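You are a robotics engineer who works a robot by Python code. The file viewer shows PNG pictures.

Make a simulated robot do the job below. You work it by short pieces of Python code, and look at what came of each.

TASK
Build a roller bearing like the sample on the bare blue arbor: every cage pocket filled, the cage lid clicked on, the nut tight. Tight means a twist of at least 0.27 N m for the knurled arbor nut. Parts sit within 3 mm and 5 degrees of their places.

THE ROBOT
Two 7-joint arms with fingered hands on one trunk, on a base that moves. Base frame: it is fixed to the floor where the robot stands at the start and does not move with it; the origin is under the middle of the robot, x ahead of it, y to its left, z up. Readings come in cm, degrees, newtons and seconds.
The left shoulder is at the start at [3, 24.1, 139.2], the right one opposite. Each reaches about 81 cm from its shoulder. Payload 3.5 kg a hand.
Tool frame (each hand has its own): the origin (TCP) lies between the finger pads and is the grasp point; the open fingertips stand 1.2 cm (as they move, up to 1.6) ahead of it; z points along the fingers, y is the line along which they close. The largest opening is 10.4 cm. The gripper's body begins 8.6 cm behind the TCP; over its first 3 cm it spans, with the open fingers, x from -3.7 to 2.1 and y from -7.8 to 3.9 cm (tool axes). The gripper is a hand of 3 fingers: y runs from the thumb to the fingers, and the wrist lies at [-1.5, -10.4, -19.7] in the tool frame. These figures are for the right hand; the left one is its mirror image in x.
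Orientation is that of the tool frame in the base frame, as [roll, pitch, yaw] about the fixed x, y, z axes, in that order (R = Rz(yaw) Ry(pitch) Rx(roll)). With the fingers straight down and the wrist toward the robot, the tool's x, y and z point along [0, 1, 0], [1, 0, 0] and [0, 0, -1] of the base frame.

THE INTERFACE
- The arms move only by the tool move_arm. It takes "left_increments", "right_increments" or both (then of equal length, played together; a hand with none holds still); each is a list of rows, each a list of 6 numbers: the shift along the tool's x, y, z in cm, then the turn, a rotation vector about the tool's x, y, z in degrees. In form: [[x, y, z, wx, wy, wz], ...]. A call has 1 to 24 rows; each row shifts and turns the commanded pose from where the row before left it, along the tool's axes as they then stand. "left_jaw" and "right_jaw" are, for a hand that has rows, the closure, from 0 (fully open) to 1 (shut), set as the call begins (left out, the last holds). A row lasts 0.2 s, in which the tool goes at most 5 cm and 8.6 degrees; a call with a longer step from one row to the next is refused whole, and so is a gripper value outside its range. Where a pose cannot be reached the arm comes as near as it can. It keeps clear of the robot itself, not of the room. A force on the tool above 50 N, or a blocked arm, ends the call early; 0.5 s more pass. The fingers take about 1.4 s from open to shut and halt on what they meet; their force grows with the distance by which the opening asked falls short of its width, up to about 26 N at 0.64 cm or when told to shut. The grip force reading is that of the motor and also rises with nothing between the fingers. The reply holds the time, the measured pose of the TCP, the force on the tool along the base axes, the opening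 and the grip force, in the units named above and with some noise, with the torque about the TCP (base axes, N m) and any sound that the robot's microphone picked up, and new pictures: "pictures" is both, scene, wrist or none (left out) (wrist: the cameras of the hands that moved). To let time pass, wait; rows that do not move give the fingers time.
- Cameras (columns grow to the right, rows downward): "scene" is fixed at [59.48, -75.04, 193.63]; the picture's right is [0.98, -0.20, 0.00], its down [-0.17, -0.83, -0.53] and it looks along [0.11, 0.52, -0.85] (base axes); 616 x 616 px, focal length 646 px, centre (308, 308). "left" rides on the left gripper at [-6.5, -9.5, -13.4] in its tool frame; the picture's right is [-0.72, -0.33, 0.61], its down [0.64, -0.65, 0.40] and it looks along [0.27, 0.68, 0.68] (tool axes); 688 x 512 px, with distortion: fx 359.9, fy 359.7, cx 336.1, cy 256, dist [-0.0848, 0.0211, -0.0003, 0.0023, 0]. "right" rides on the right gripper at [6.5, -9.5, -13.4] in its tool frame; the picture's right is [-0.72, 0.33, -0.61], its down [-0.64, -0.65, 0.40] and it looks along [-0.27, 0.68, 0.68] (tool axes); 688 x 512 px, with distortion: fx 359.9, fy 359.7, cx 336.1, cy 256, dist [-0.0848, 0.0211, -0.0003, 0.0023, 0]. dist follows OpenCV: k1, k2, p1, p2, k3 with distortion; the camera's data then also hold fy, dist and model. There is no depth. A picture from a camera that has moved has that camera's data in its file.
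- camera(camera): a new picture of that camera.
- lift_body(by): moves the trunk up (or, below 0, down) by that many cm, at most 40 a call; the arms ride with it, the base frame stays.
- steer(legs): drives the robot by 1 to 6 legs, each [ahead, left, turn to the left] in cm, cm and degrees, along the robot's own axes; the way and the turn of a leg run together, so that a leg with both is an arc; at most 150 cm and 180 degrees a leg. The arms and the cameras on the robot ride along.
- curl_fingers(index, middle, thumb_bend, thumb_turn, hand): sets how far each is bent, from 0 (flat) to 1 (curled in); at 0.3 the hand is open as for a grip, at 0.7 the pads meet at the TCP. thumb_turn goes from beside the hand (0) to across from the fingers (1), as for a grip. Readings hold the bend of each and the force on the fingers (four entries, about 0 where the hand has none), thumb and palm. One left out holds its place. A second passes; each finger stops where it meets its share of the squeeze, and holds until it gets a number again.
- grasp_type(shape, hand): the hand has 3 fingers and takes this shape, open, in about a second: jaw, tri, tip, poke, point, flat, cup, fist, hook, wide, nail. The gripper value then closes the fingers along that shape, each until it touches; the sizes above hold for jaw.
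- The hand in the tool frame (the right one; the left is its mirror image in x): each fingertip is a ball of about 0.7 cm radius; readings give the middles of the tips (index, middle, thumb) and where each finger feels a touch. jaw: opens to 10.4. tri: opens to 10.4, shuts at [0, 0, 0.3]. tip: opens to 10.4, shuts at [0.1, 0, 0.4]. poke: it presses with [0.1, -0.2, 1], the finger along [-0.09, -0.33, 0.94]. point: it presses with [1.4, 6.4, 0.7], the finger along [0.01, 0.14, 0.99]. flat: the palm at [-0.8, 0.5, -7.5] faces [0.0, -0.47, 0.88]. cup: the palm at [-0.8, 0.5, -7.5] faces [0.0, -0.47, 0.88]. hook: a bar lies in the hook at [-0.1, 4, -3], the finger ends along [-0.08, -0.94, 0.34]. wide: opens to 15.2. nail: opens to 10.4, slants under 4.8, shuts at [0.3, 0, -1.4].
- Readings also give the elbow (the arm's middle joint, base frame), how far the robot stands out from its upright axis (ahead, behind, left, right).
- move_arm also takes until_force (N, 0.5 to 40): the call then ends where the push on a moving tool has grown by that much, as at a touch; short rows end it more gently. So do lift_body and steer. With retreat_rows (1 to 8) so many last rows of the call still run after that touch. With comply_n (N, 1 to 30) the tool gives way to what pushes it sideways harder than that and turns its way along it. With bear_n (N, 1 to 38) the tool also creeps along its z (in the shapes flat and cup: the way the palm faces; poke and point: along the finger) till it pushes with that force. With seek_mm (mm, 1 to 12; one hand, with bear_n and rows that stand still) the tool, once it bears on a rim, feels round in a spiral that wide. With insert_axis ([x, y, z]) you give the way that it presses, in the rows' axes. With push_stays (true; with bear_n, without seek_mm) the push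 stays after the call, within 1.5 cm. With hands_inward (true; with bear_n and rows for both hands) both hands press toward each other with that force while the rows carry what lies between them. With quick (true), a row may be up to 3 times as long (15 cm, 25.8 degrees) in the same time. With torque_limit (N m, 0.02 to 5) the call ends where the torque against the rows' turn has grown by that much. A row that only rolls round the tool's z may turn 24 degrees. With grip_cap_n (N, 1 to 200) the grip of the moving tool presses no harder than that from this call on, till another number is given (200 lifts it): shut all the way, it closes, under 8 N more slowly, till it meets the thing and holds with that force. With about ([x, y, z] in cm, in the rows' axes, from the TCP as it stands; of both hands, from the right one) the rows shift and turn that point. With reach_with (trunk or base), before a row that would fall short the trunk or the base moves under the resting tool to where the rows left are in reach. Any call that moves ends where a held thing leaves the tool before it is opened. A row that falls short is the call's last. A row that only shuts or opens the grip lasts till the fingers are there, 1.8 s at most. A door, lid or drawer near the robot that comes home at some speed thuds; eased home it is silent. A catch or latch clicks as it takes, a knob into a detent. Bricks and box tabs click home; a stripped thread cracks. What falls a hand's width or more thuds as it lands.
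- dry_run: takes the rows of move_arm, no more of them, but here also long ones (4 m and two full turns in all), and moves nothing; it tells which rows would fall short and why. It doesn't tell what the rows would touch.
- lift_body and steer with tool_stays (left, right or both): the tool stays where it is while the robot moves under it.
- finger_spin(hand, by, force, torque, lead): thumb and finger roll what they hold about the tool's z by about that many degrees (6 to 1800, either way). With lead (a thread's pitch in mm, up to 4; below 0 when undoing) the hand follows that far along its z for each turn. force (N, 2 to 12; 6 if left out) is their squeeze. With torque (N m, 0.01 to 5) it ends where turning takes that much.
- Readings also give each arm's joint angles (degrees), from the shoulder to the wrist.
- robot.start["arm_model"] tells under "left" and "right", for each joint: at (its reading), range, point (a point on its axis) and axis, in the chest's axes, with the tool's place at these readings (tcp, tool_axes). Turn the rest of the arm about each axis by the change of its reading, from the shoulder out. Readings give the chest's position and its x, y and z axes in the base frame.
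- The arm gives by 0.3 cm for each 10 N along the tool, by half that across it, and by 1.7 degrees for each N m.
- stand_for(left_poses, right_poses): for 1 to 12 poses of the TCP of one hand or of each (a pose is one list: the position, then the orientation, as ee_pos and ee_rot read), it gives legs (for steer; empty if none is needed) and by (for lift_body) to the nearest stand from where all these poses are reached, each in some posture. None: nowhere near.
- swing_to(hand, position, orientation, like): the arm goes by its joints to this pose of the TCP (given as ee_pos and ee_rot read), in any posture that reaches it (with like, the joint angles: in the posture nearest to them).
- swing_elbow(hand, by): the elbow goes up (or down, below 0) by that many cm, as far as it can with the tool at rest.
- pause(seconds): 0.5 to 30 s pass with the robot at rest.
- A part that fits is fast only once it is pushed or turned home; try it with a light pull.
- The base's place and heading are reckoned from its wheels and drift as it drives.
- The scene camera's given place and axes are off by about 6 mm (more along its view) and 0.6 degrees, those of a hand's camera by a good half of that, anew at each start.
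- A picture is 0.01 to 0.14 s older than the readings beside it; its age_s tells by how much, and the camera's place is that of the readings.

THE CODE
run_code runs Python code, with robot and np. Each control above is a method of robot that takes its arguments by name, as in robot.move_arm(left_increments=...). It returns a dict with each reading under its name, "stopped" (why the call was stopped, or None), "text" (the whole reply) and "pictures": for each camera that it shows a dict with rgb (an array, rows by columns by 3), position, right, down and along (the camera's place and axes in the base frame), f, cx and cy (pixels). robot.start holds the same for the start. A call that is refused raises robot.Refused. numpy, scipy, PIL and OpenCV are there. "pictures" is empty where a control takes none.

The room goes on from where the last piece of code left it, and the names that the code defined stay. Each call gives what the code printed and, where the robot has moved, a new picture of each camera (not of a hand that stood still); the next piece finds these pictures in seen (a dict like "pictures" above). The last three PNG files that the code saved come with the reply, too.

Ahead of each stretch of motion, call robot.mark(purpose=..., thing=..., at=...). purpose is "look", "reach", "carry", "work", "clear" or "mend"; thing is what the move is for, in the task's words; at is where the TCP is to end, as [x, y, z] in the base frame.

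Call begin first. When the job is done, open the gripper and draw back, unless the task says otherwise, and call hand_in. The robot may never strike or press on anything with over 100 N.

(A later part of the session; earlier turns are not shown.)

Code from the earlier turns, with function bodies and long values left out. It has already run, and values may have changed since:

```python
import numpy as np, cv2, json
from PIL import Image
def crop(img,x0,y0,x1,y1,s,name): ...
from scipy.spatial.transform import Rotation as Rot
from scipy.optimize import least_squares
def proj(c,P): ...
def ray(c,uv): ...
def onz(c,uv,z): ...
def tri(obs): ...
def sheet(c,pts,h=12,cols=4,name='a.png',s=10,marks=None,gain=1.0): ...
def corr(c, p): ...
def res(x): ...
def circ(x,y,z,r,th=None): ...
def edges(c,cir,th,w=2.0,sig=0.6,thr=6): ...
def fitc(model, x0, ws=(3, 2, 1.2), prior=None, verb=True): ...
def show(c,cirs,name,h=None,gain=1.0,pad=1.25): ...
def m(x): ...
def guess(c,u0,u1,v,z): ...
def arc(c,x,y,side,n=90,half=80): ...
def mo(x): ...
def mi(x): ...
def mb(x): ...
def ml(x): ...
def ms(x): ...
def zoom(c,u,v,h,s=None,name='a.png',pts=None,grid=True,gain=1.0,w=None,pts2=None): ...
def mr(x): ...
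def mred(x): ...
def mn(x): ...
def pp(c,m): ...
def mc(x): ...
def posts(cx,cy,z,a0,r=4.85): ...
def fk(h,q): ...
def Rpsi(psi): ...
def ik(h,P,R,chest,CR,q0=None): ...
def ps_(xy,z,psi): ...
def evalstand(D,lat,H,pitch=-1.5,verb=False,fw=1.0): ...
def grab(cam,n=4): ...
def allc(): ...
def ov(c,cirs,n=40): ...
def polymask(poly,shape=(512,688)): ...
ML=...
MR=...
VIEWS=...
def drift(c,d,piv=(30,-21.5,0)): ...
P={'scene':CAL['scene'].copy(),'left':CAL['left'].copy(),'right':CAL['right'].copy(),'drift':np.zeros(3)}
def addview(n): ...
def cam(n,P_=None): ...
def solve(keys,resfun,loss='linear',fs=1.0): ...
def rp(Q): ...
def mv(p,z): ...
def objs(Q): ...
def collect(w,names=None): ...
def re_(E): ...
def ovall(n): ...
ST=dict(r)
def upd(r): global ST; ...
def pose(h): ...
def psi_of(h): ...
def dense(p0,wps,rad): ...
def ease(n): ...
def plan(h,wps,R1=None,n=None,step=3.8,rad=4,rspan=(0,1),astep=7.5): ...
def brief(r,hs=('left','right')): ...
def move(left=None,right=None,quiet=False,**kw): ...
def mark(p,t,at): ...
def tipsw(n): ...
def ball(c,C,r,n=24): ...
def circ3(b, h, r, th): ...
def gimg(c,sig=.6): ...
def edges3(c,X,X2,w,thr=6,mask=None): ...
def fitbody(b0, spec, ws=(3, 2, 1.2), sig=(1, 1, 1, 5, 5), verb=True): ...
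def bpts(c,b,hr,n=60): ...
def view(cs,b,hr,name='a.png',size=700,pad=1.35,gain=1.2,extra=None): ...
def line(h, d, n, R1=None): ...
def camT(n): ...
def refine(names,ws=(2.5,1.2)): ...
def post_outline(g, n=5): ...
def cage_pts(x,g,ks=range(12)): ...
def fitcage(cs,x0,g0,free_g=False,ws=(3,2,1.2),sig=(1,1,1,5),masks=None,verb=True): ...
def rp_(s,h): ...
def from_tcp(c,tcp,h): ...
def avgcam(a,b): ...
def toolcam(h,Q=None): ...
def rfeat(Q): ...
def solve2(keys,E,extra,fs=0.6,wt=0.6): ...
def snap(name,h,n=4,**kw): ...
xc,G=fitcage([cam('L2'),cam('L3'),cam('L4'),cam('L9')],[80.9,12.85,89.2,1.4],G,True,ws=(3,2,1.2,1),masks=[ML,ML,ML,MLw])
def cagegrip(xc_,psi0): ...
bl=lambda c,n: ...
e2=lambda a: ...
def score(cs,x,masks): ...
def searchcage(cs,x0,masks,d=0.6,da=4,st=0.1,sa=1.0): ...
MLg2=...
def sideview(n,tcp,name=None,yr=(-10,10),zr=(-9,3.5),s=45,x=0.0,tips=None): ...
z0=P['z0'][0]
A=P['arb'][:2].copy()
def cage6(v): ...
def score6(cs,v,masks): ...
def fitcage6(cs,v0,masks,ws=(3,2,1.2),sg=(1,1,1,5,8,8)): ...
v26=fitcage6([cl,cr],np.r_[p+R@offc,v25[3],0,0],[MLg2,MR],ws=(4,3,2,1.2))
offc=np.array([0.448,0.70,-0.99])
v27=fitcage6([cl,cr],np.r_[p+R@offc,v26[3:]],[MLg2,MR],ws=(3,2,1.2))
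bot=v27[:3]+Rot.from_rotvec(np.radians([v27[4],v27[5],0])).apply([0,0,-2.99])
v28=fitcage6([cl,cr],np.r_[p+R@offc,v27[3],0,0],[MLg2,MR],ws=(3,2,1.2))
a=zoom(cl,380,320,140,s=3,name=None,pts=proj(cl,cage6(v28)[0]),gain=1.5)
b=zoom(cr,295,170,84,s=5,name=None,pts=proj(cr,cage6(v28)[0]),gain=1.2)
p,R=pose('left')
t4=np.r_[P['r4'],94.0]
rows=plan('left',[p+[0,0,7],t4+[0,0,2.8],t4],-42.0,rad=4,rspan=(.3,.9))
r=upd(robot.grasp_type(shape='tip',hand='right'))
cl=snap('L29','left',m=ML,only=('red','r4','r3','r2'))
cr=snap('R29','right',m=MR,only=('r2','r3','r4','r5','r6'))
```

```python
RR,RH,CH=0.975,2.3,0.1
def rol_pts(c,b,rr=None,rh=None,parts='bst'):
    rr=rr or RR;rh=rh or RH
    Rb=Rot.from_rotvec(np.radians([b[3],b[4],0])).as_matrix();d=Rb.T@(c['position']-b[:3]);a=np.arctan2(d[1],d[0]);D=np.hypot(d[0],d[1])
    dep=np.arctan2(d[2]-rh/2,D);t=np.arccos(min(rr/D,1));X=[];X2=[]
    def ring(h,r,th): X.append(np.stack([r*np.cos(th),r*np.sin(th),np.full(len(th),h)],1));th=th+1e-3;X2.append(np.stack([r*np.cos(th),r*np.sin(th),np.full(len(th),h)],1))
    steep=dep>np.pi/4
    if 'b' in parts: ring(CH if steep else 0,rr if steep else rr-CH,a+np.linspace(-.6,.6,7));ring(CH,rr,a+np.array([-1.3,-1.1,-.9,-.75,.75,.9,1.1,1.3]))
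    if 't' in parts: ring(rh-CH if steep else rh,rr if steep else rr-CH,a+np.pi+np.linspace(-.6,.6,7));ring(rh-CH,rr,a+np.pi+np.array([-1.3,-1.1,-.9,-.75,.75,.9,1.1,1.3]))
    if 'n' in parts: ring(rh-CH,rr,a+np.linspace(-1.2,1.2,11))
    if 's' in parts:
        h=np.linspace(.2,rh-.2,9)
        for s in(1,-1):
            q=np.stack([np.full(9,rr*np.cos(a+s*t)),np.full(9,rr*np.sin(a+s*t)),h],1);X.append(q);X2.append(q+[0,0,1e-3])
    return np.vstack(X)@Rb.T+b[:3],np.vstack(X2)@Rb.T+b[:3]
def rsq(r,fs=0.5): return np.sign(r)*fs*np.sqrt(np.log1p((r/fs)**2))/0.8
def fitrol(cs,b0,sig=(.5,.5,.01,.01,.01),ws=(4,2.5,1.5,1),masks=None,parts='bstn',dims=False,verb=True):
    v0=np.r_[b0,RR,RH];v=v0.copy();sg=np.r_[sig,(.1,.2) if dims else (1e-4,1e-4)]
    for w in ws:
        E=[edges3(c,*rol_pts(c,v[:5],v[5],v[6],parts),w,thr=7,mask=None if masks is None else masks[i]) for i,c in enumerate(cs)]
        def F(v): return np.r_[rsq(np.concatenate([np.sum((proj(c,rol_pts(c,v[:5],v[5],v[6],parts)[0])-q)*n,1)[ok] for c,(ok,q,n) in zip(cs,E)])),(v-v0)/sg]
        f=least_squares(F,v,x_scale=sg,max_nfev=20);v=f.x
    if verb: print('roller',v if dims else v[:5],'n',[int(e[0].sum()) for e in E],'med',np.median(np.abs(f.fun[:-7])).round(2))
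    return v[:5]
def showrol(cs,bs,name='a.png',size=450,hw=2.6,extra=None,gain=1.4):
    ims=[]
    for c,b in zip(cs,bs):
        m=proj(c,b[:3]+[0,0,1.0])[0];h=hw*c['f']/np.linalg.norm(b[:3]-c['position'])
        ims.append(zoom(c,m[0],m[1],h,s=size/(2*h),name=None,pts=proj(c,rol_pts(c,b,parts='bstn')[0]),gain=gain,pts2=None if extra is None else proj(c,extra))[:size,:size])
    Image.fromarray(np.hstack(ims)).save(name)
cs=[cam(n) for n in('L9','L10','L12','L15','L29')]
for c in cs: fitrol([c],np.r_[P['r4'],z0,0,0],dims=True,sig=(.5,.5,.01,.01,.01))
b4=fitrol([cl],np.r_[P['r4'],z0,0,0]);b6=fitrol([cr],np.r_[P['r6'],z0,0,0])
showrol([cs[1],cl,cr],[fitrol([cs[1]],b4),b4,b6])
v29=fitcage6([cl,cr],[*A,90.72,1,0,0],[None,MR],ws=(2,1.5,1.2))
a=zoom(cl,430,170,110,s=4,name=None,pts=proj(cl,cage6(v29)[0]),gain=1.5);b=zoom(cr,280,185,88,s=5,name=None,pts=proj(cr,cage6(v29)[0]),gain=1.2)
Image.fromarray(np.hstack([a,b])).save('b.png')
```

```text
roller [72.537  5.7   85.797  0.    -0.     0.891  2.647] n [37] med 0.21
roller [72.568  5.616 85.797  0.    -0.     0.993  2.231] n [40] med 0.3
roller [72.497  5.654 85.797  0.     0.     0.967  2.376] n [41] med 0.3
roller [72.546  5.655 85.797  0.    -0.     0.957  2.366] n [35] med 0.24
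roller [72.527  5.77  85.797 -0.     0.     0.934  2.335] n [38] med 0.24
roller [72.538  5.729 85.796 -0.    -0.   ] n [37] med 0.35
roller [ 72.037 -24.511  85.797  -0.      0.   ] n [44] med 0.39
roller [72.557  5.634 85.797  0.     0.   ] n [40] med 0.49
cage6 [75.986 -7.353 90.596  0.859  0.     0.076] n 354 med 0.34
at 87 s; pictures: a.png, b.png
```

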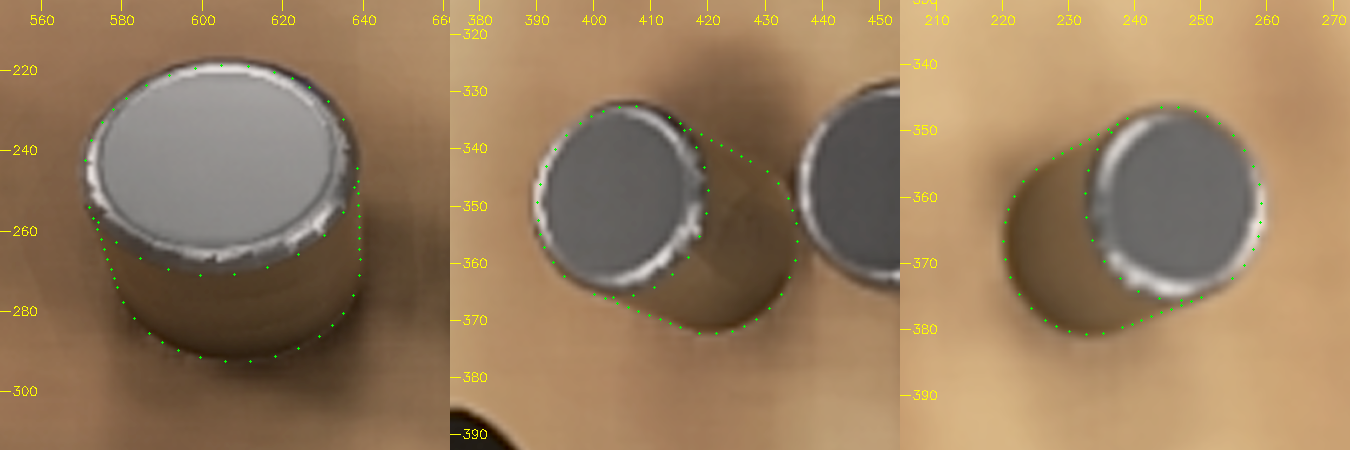

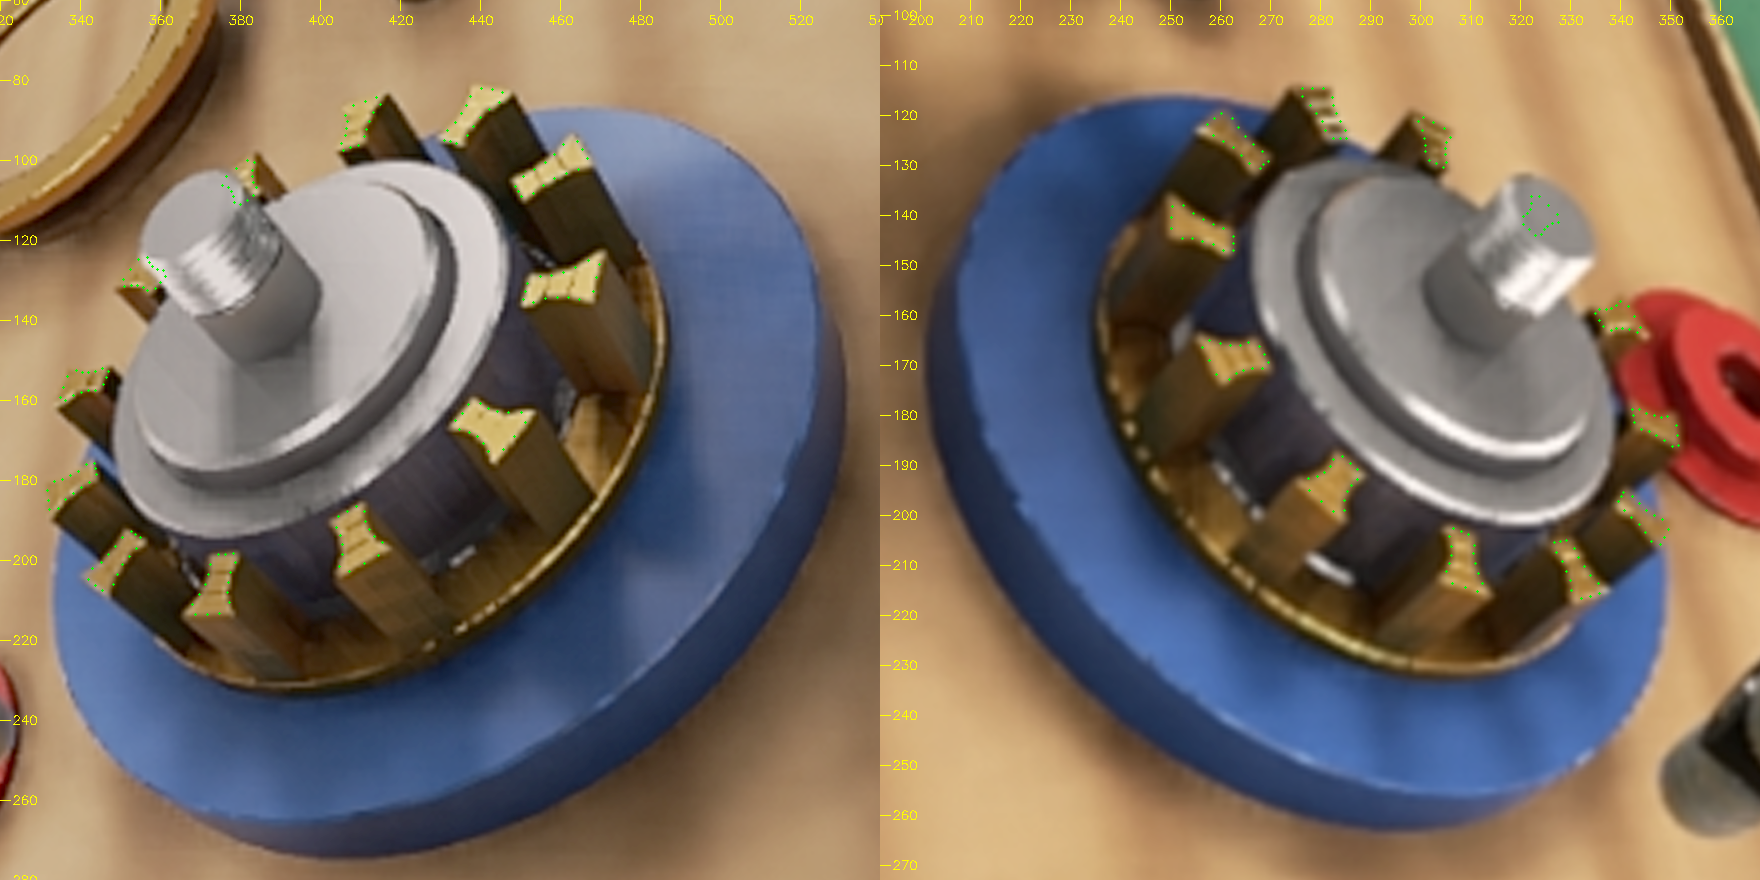

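```python
RH,CH=2.35,0.13
ZG=z0+RH-0.5+0.3
JO=0.63
tl=np.r_[b4[:2],ZG];tr=np.r_[b6[:2],ZG]
mark('reach','roller',tl)
n=9
rl_=plan('left',[tl+[0,0,3],tl],-42.0,n=n,rad=1.5);rr_=plan('right',[tr+[0,0,3],tr],60.0,n=n,rad=1.5)
r=move(left=rl_,right=rr_,left_jaw=JO,right_jaw=JO)
cl=snap('L30','left');cr=snap('R30','right')
print(tl,tr)
a=zoom(cl,360,320,70,s=6,name=None,pts=proj(cl,rol_pts(cl,b4)[0]),pts2=bl(cl,'L30'),gain=1.5);b=zoom(cr,312,330,70,s=6,name=None,pts=proj(cr,rol_pts(cr,b6)[0]),pts2=bl(cr,'R30'),gain=1.2)
Image.fromarray(np.hstack([a,b])).save('a.png')
```

```text
t 91.3 stopped: None
  left [72.31  5.81 87.83] rot [-179.6, 0.1, 48.3] F [-0.8, 0.6, -0.6] T [0.0, -0.01, 0.0] w 3.84 gf 0.1 ff [0.1, 0.0, 0.0, 0.0, 0.0, 0.0]
     tips [[-0.12, 2.59, 0.34], [0.89, -0.36, -4.66], [0.08, -2.7, 0.32]] q [33.2, 27.8, -38.9, 87.3, 56.5, -62.9, -30.1] el [38.11, 19.3, 107.28]
  right [ 72.19 -24.59  87.98] rot [179.7, -0.1, 150.1] F [0.9, 0.6, -0.2] T [0.03, 0.0, -0.01] w 3.69 gf 0.1 ff [0.0, 0.0, 0.0, 0.0, 0.0, 0.0]
     tips [[-0.04, 2.65, 0.45], [-0.84, -0.4, -4.76], [0.02, -2.71, 0.31]] q [10.7, 34.7, -30.5, 115.2, 36.5, -63.4, -4.0] el [51.6, -56.88, 105.43]
  > left joints allow a turn about the tool's z of: [80.0, -120.0]
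  > right joints allow a turn about the tool's z of: [80.0, -200.0]
[72.538  5.729 87.947] [ 72.037 -24.511  87.947]
at 91 s; pictures: scene, right, left, a.png
```

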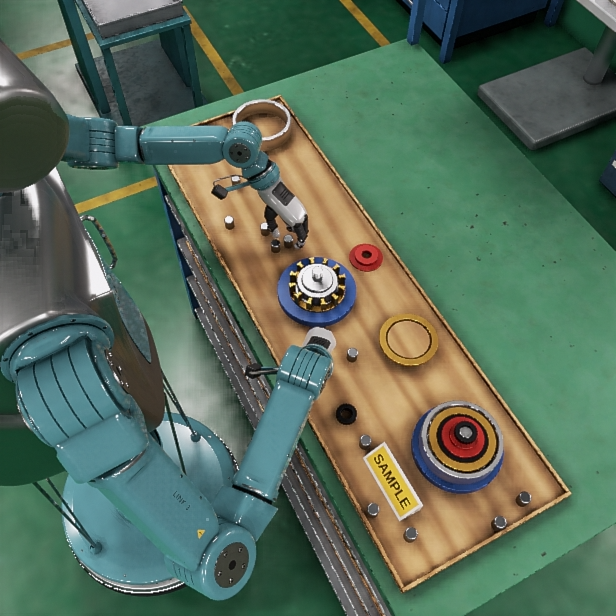

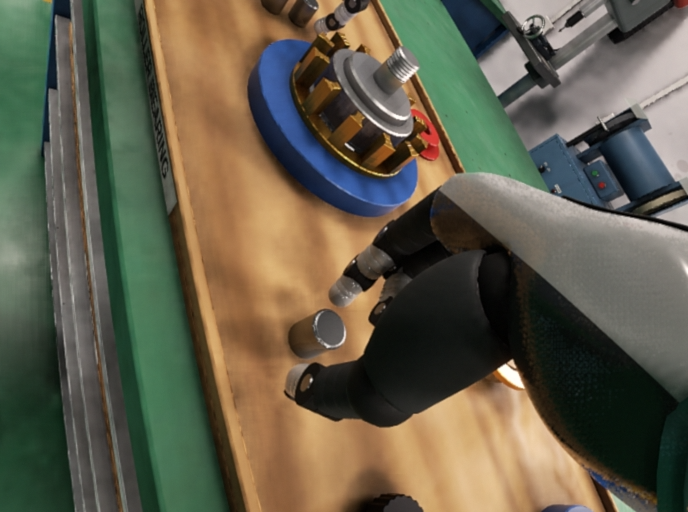

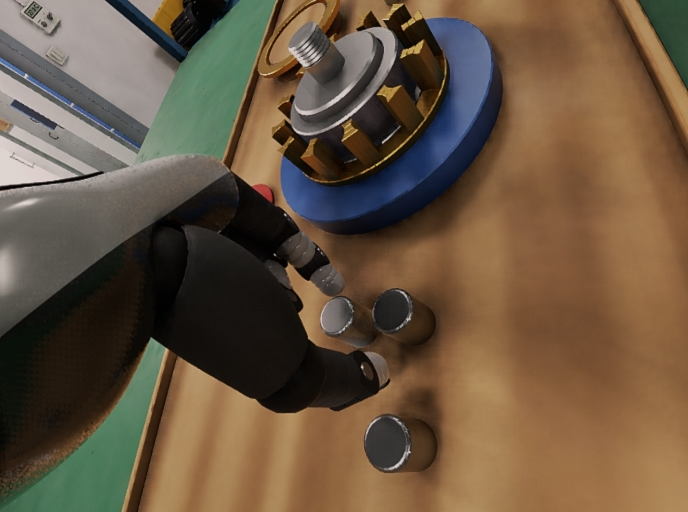

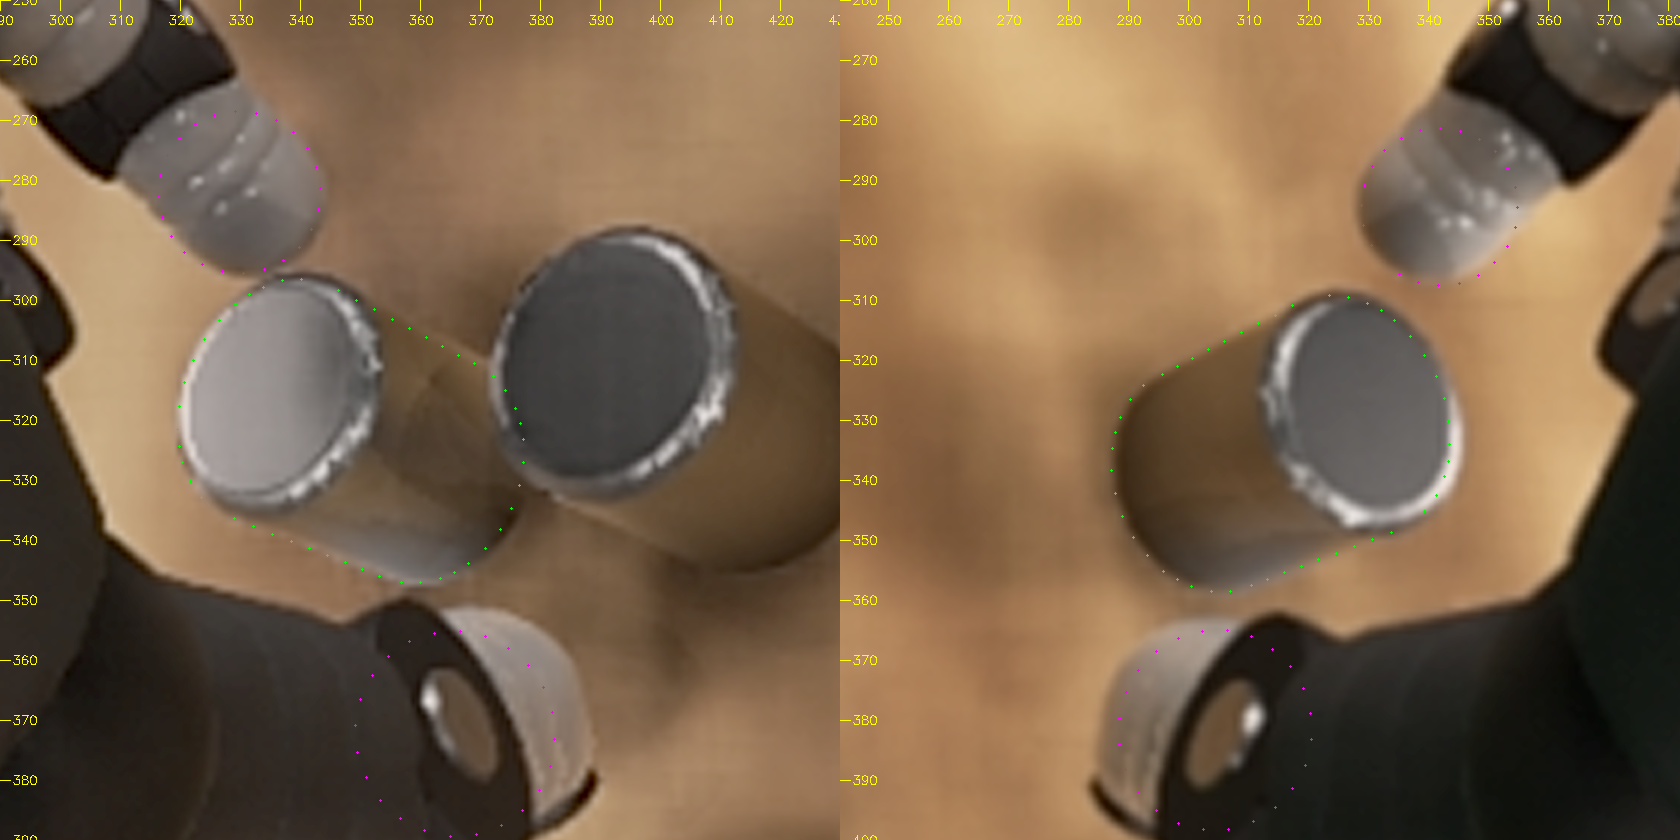

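```python
def intool(n,X): p,R=VIEWS[n]['tcp'];return R.T@(np.asarray(X)-p)
b4=fitrol([cl],b4);b6=fitrol([cr],b6)
print(intool('L30',b4[:3]+[0,0,1.85]),intool('R30',b6[:3]+[0,0,1.85]))
r=move(left=np.zeros((1,6)),right=np.zeros((1,6)),left_jaw=1.0,right_jaw=1.0,grip_cap_n=9)
cl=snap('L31','left');cr=snap('R31','right')
a=zoom(cl,350,320,50,s=8,name=None,pts=proj(cl,rol_pts(cl,b4)[0]),pts2=bl(cl,'L31'),gain=1.5);b=zoom(cr,322,330,50,s=8,name=None,pts=proj(cr,rol_pts(cr,b6)[0]),pts2=bl(cr,'R31'),gain=1.2)
Image.fromarray(np.hstack([a,b])).save('a.png')
```

```text
roller [72.506  5.743 85.797 -0.     0.   ] n [34] med 0.38
roller [ 72.063 -24.484  85.797  -0.      0.   ] n [49] med 0.37
[0.081 0.192 0.182] [0.163 0.027 0.333]
t 93.1 stopped: None
  left [72.3   5.82 87.8 ] rot [-179.6, 0.1, 48.3] F [1.3, 0.1, 0.1] T [0.01, 0.03, -0.03] w 1.5 gf 9.3 ff [8.0, 0.0, 0.0, 0.0, 8.3, 0.1]
     tips [[-0.04, 1.33, 0.46], [0.9, -0.26, -5.18], [0.0, -1.7, 0.3]] q [33.2, 27.8, -38.9, 87.3, 56.5, -62.8, -30.1] el [38.11, 19.3, 107.28]
  right [ 72.2  -24.6   87.96] rot [179.7, -0.1, 150.1] F [0.0, 0.2, 0.0] T [-0.02, -0.01, 0.03] w 1.61 gf 9.2 ff [8.6, 0.0, 0.0, 0.1, 8.6, 0.1]
     tips [[0.06, 1.54, 0.45], [-0.85, -0.22, -5.26], [-0.03, -1.5, 0.28]] q [10.6, 34.7, -30.5, 115.2, 36.5, -63.4, -4.0] el [51.71, -56.78, 105.08]
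  > left_mean force: [0.04, -0.01, 0.22]
  > left_touch: [[-0.01, 0.9, 0.38], -, [0.04, -1.05, 0.31]]
  > right_mean force: [-0.02, 0.06, -0.01]
  > right_touch: [[0.11, 1.0, 0.41], -, [0.15, -0.86, 0.3]]
  > left joints allow a turn about the tool's z of: [80.0, -120.0]
  > right joints allow a turn about the tool's z of: [80.0, -200.0]
at 93 s; pictures: scene, right, left, a.png
```

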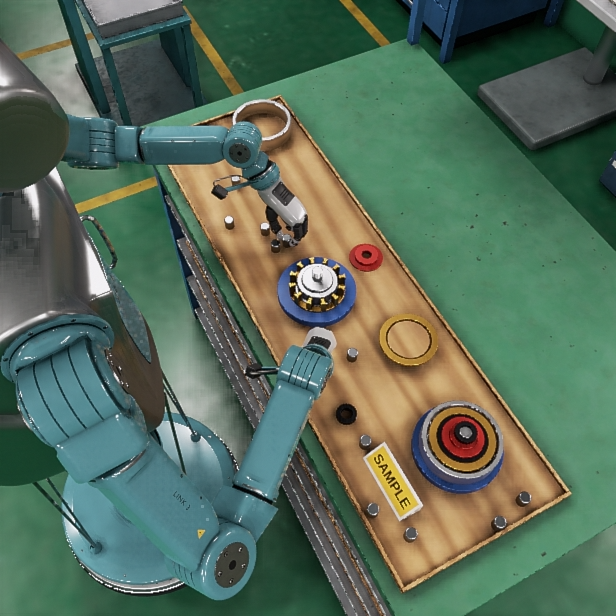

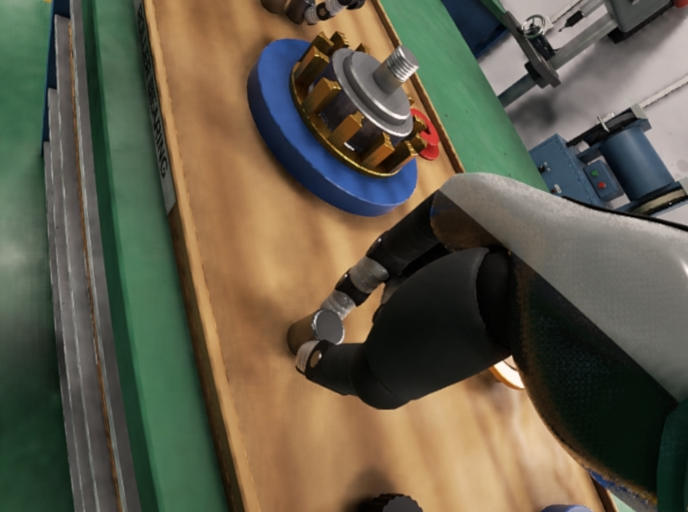

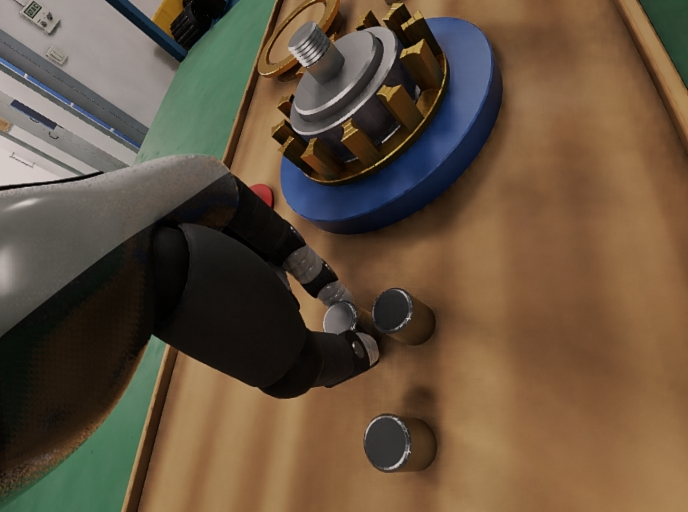

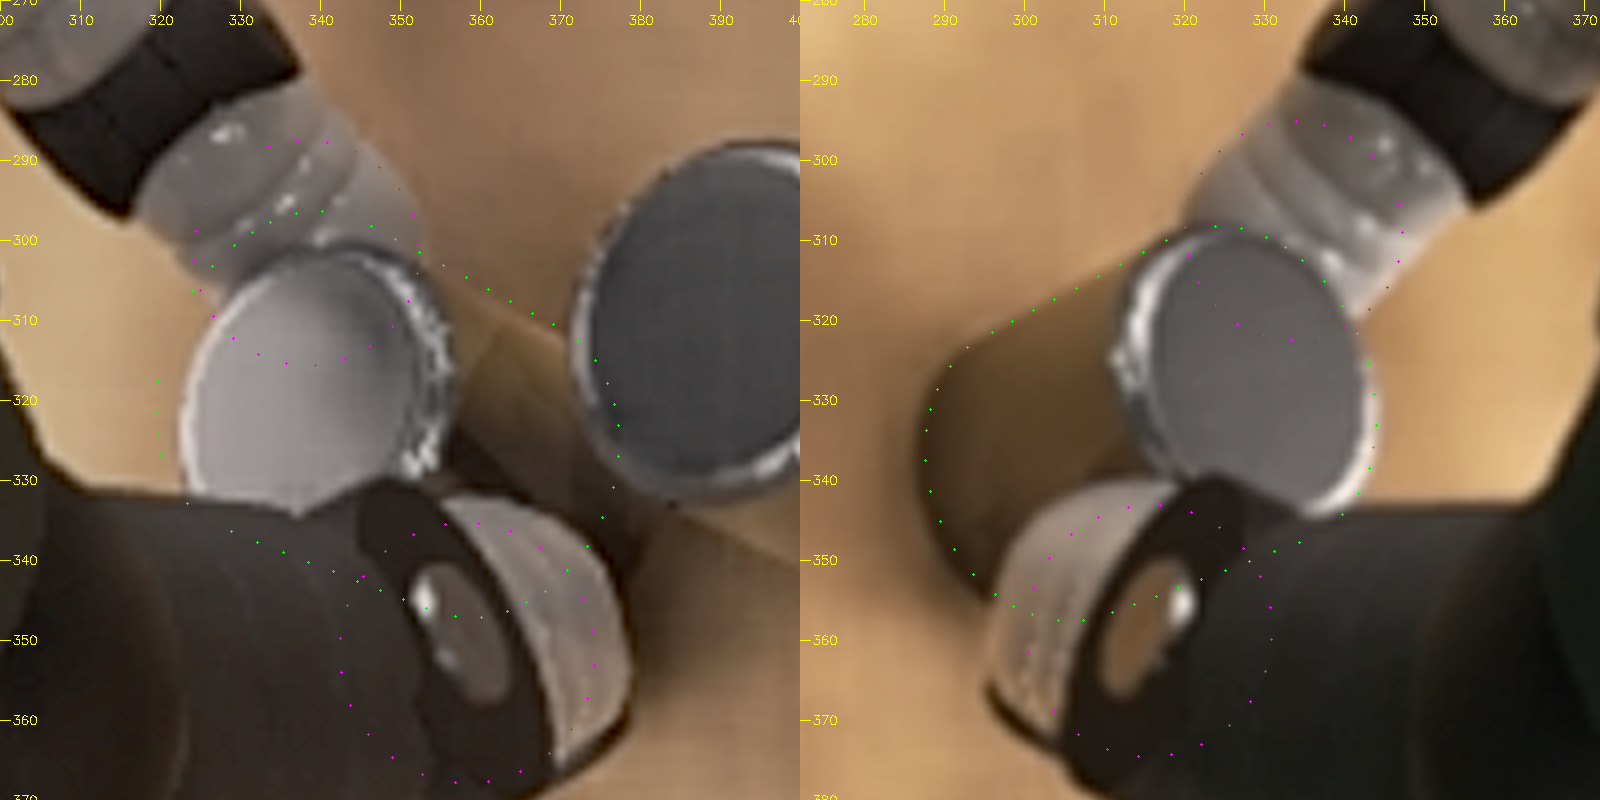

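```python
def thumbmask(h):
    if h=='left': return polymask([(0,185),(200,148),(240,168),(300,220),(338,280),(322,300),(305,328),(337,333),(349,329),(368,334),(381,352),(378,366),(325,392),(280,402),(160,345),(60,480),(0,512)])
    return polymask([(688,205),(470,166),(436,180),(375,235),(333,290),(352,305),(366,340),(335,342),(323,337),(303,343),(293,362),(297,376),(350,402),(400,412),(505,365),(620,512),(688,512)])
TM={h:thumbmask(h) for h in('left','right')}
CAGE=np.array([75.986,-7.353,90.6,0.86]);PR_=4.90
def pocket(k,cg=None):
    cg=CAGE if cg is None else cg;a=cg[3]+15+30*k;return cg[:2]+PR_*e2(a),a
HELD={}
def heldfit(n,h,b0):
    c=cam(n);b=fitrol([c],b0,masks=[TM[h]],sig=(.5,.5,.01,.01,.01),parts='tn');p,R=VIEWS[n]['tcp'];HELD[h]=R.T@(b[:3]-p);print('held',h,HELD[h]);return b
b4=heldfit('L31','left',b4);b6=heldfit('R31','right',b6)
SB={'right':(np.array([73.0,-23.5,96.5]),62.0),'left':(np.array([70.0,8.0,96.5]),-38.0)}
def to_pocket(h,k,psi,hz=0.8,zt=95.3,n=None,via=()):
    q,a=pocket(k);Rg=Rpsi(psi);tg=np.r_[q,CAGE[2]+hz]-Rg@HELD[h];p,R=pose(h)
    w=([np.r_[p[:2],zt]] if p[2]<zt-1 else [])+list(via)+[np.r_[tg[:2],zt],tg]
    return plan(h,w,Rg,rad=3,n=n,step=3.2,rspan=(.1,.85)),tg
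rl_,tg=to_pocket('left',1,-42.0)
rr_=plan('right',[pose('right')[0]+[0,0,4],SB['right'][0]],SB['right'][1],n=len(rl_),rspan=(.3,1))
mark('carry','roller',tg-[0,0,1.7])
r=move(left=rl_,right=rr_);print(tg)
cl=snap('L32','left');cr=snap('R32','right')
p,R=pose('left');b0=np.r_[p+R@HELD['left'],0,0]
cp=cage_pts(CAGE,G)[0]
showrol([cl,cr],[b0,b0],size=900,hw=6,extra=cp)
```

```text
roller [72.243  5.914 85.796 -0.     0.   ] n [15] med 0.34
held left [ 0.036 -0.091  2.004]
roller [ 71.996 -24.441  85.797  -0.      0.   ] n [15] med 0.22
held right [0.252 0.024 2.164]
t 95.3 stopped: None
  left [79.61 -4.13 93.35] rot [179.9, -0.1, 47.8] F [-0.3, 0.2, 0.5] T [0.0, 0.01, -0.05] w 1.5 gf 8.8 ff [8.0, 0.0, 0.0, 0.0, 8.2, 0.0]
     tips [[-0.04, 1.33, 0.46], [0.89, -0.2, -5.95], [0.0, -1.7, 0.3]] q [46.4, 11.5, -44.7, 77.2, 49.0, -67.3, -20.7] el [46.81, 13.47, 109.66]
  right [ 72.87 -23.55  96.63] rot [-179.6, -0.2, 151.7] F [0.2, 1.1, -0.9] T [-0.02, 0.0, 0.0] w 1.62 gf 8.5 ff [8.5, 0.0, 0.0, 0.1, 8.5, 0.1]
     tips [[0.06, 1.54, 0.45], [-0.89, -0.19, -5.87], [-0.03, -1.5, 0.28]] q [20.7, 35.1, -28.9, 123.3, 43.0, -78.4, 1.1] el [55.69, -55.49, 106.38]
  > left_touch: [[0.07, 0.95, 0.38], -, [-0.01, -1.12, 0.29]]
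  > right_touch: [[0.07, 1.01, 0.31], -, [0.04, -0.92, 0.32]]
  > left joints allow a turn about the tool's z of: [50.0, -100.0]
  > right joints allow a turn about the tool's z of: [90.0, -200.0]
[79.442 -3.924 93.404]
at 95 s; pictures: scene, right, left, a.png
```

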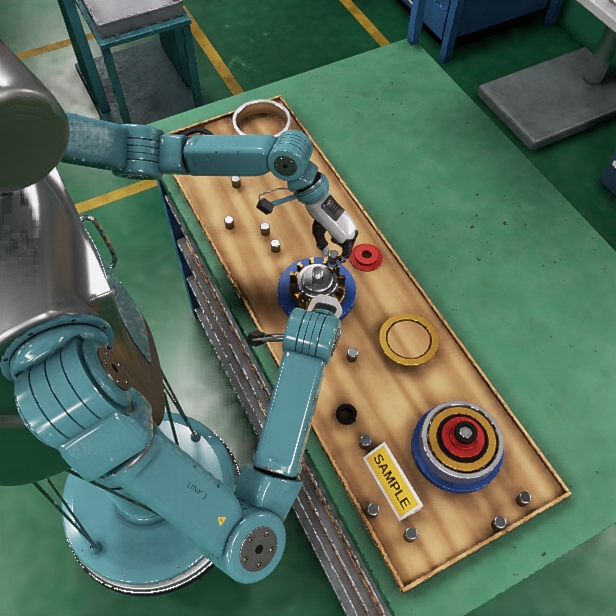

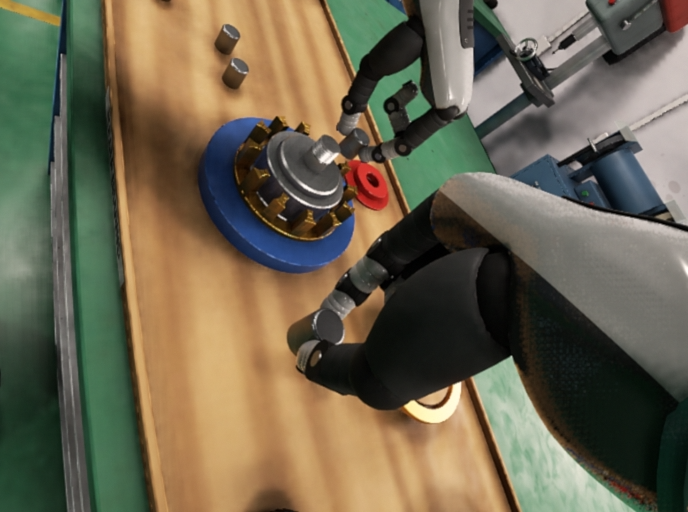

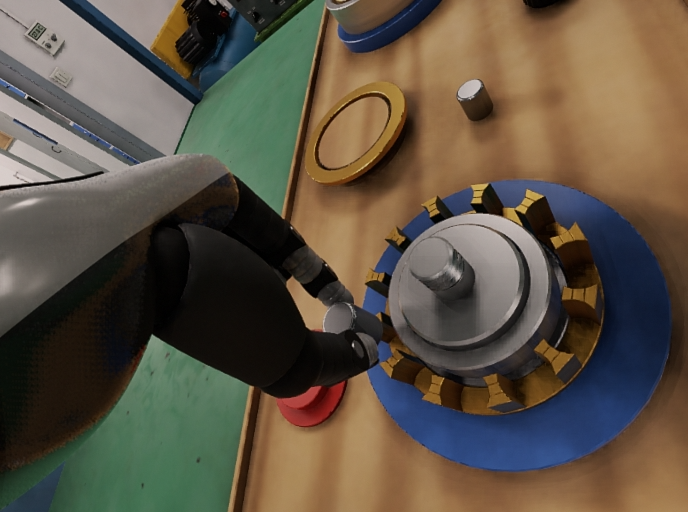

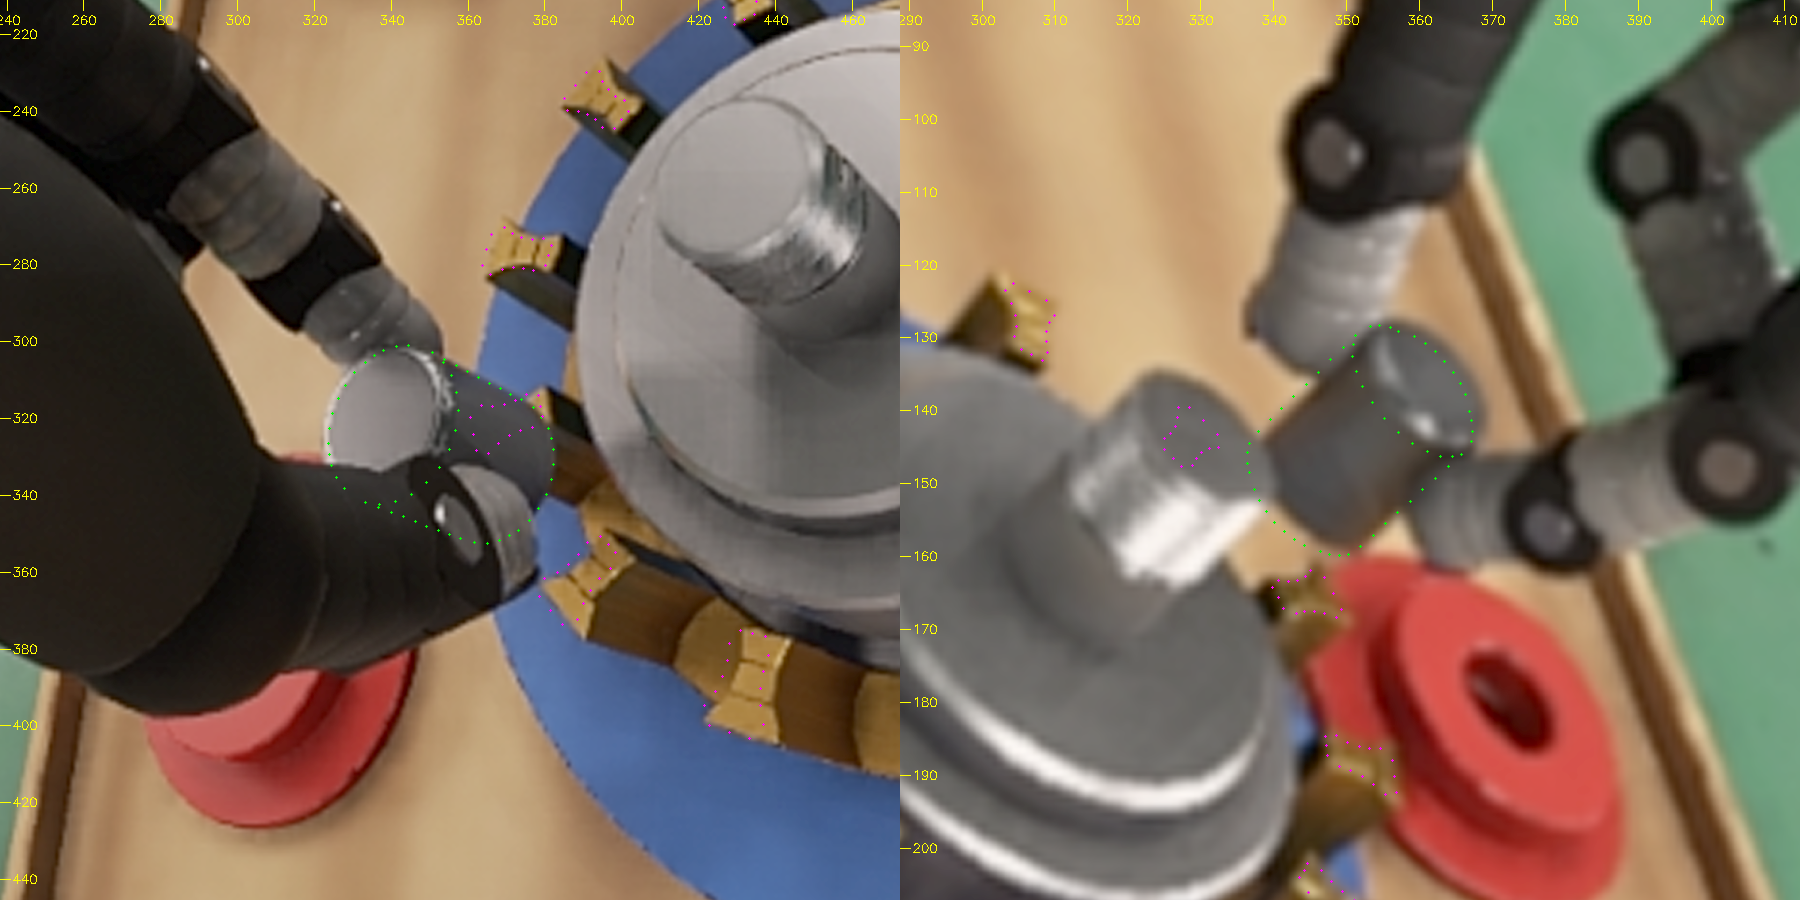

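```python
def shiftcam(c,t): q=dict(c);q['position']=c['position']+t;return q
def occl(c,tips_w=(),extra=()):
    # rough mask of stud, journal and other bodies in front of the post tops
    m=np.zeros(c['rgb'].shape[:2],np.uint8)
    def hull(X): cv2.fillConvexPoly(m,cv2.convexHull(np.round(proj(c,X)).astype(np.int32)),1)
    hull(np.vstack([circ(*A,91.1,1.05),circ(*A,93.95,1.05)]));hull(np.vstack([circ(*A,90.6,3.05),circ(*A,91.25,3.05)]))
    for X in extra: hull(X)
    return m>0
def handhulls(h,tips=None):
    p,R=pose(h);t=np.array(ST[h+'_fingertips']);sx=1 if h=='right' else -1
    sph=np.array([[np.cos(a)*np.cos(b),np.sin(a)*np.cos(b),np.sin(b)] for a in np.linspace(0,6.28,10) for b in(-1.2,-.6,0,.6,1.2)])
    caps=[(t[0],.8,np.array([t[0][0]+.3*sx,t[0][1]*.5+2.7,-3.6]),1.0),(t[2],.95,np.array([0,t[2][1]*.7-2.2,-5.0]),1.5)]
    return [p+np.vstack([a+ra*sph,b+rb*sph])@R.T for a,ra,b,rb in caps]
def register(cs,masks,ang0,ws=(3,2,1.2),st=0.15):
    n=len(cs);v=np.r_[ang0,np.zeros(3*n)];sg=np.r_[5,np.full(3*n,st)];v0=v.copy()
    for c in cs: gimg(c)
    for w in ws:
        X,X2=cage_pts(np.r_[CAGE[:3],v[0]],G);E=[edges3(shiftcam(c,v[1+3*i:4+3*i]),X,X2,w,thr=8,mask=masks[i]) for i,c in enumerate(cs)]
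        def F(v):
            X,_=cage_pts(np.r_[CAGE[:3],v[0]],G)
            return np.r_[rsq(np.concatenate([np.sum((proj(shiftcam(c,v[1+3*i:4+3*i]),X)-q)*nn,1)[ok] for i,(c,(ok,q,nn)) in enumerate(zip(cs,E))])),(v-v0)/sg]
        f=least_squares(F,v,x_scale=sg,max_nfev=20);v=f.x
    print('register ang %.2f'%v[0],v[1:],'n',[int(e[0].sum()) for e in E],'med',np.median(np.abs(f.fun[:-len(v)])).round(2))
    return v[0],[shiftcam(c,v[1+3*i:4+3*i]) for i,c in enumerate(cs)],v[1:].reshape(-1,3)
NV=[40]
OTHER={'left':'right','right':'left'}
LOG=[]
def measure(h,k,cams=None,both=True,show=True,da=3):
    o=OTHER[h];NV[0]+=1
    cs=cams or [snap(f'{h[0].upper()}{NV[0]}',h,3)]+([snap(f'{o[0].upper()}{NV[0]}',o,3)] if both else [])
    p,R=pose(h);b0=np.r_[p+R@HELD[h],0,0];body=np.vstack([circ(*b0[:3],1.1),circ(*b0[:2],b0[2]+2.4,1.1)])
    ms=[occl(cs[0],extra=[body])|TM[h]]+([occl(cs[1],extra=[body]+handhulls(h))|TM[o]] if len(cs)>1 else [])
    angs=CAGE[3]+np.arange(-da,da+.01,0.5);a0=angs[np.argmax([score(cs,np.r_[CAGE[:3],a],ms) for a in angs])]
    ang,cs,ts=register(cs,ms,a0);CAGE[3]=ang
    b0[:3]+=ts[0]
    mr=[TM[h]]
    if len(cs)>1:
        m=np.zeros((512,688),np.uint8)
        if np.linalg.norm(b0[:2]-cs[1]['position'][:2])>np.linalg.norm(A-cs[1]['position'][:2]): m=occl(cs[1])
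        mr.append((m>0)|TM[o])
    b=fitrol(cs,b0,sig=(.2,.2,.1,3,3),masks=mr,ws=(3,2,1.2,1))
    q,a=pocket(k);d=b[:2]-q
    print(f'pocket {k} at {a:.1f}: offset {d} radial {d@e2(a):.2f} tang {d@e2(a+90):.2f} height {b[2]-CAGE[2]:.2f} tilt {b[3:]}  held {R.T@(b[:3]-ts[0]-p)}')
    if show: showrol(cs,[b]*len(cs),size=700,hw=4.5,extra=np.vstack([cage_pts(CAGE,G)[0],circ(*q,CAGE[2],RR,np.linspace(0,6.28,24))]))
    return b,d,cs
b,d,cs=measure('left',1,cams=[cl,cr])
```

```text
register ang 1.00 [ 0.175  0.032 -0.066  0.025  0.026 -0.043] n [178, 163] med 0.39
roller [79.645 -4.031 91.447 -2.007  1.395] n [30, 43] med 0.37
pocket 1 at 46.0: offset [ 0.254 -0.203] radial 0.03 tang -0.32 height 0.85 tilt [-2.007  1.395]  held [-0.048 -0.152  1.837]
at 95 s; pictures: a.png
```

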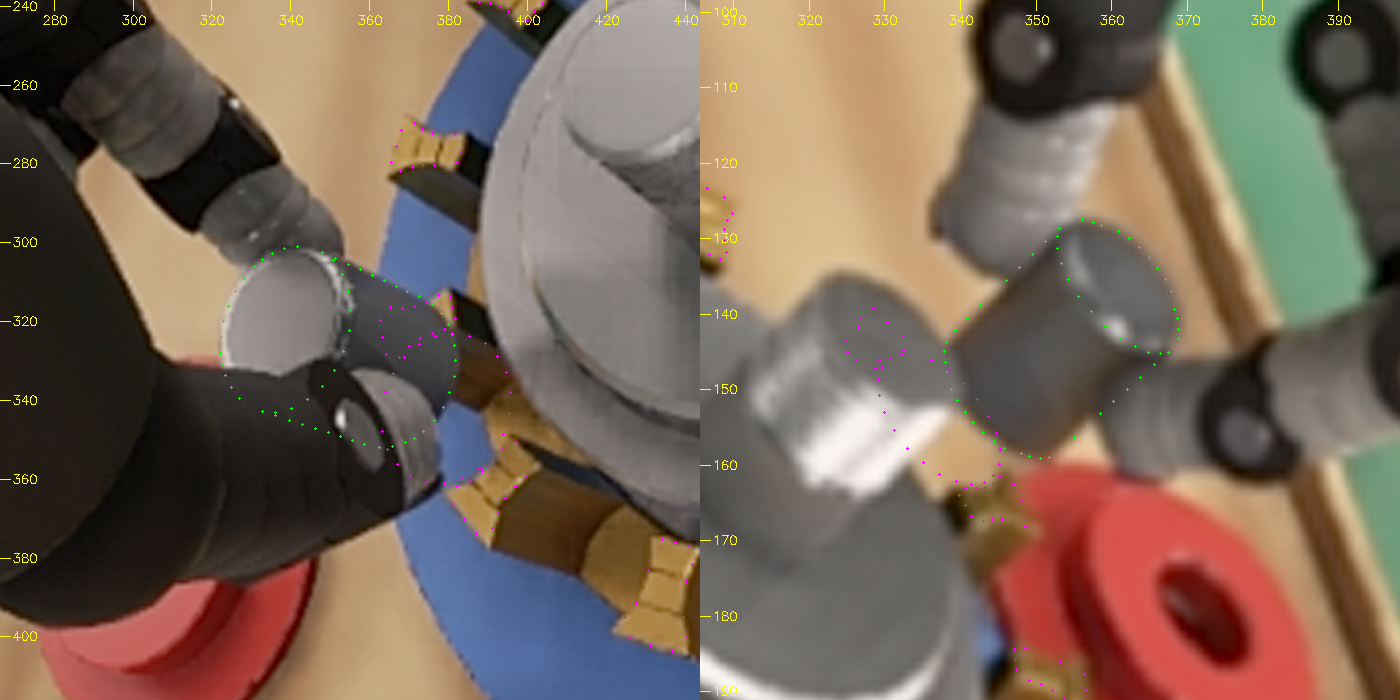

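```python
p0=pose('left')[0]
dv=np.r_[-d,0.25-(b[2]-CAGE[2])]
r=move(left=np.vstack([line('left',dv,2),np.zeros((1,6))]))
print('asked',dv,'got',pose('left')[0]-p0)
b1,d1,cs=measure('left',1);print('seen',b1[:3]-b[:3])
```

```text
t 96.1 stopped: None
  left [79.29 -3.76 92.81] rot [179.9, -0.1, 47.8] F [-0.3, -0.3, -0.2] T [0.0, 0.03, 0.0] w 1.5 gf 8.7 ff [8.4, 0.1, 0.0, 0.0, 8.4, 0.0]
     tips [[-0.04, 1.33, 0.46], [0.89, -0.2, -5.95], [-0.11, -1.66, 0.39]] q [45.5, 12.2, -44.6, 77.7, 49.0, -66.7, -21.1] el [46.16, 13.48, 109.24]
  > left_touch: [[0.03, 0.93, 0.42], -, [0.08, -1.08, 0.22]]
  > right_touch: [[0.06, 1.0, 0.42], -, [0.07, -0.83, 0.31]]
  > left joints allow a turn about the tool's z of: [50.0, -100.0]
asked [-0.254  0.203 -0.597] got [-0.32  0.37 -0.54]
register ang 1.03 [ 0.151 -0.074 -0.11   0.009  0.015 -0.015] n [170, 159] med 0.36
roller [79.276 -3.773 90.788 -2.273  1.245] n [32, 41] med 0.32
pocket 1 at 46.0: offset [-0.112  0.053] radial -0.04 tang 0.12 height 0.19 tilt [-2.273  1.245]  held [-0.069 -0.167  1.911]
seen [-0.369  0.258 -0.658]
at 96 s; pictures: scene, left, a.png
```

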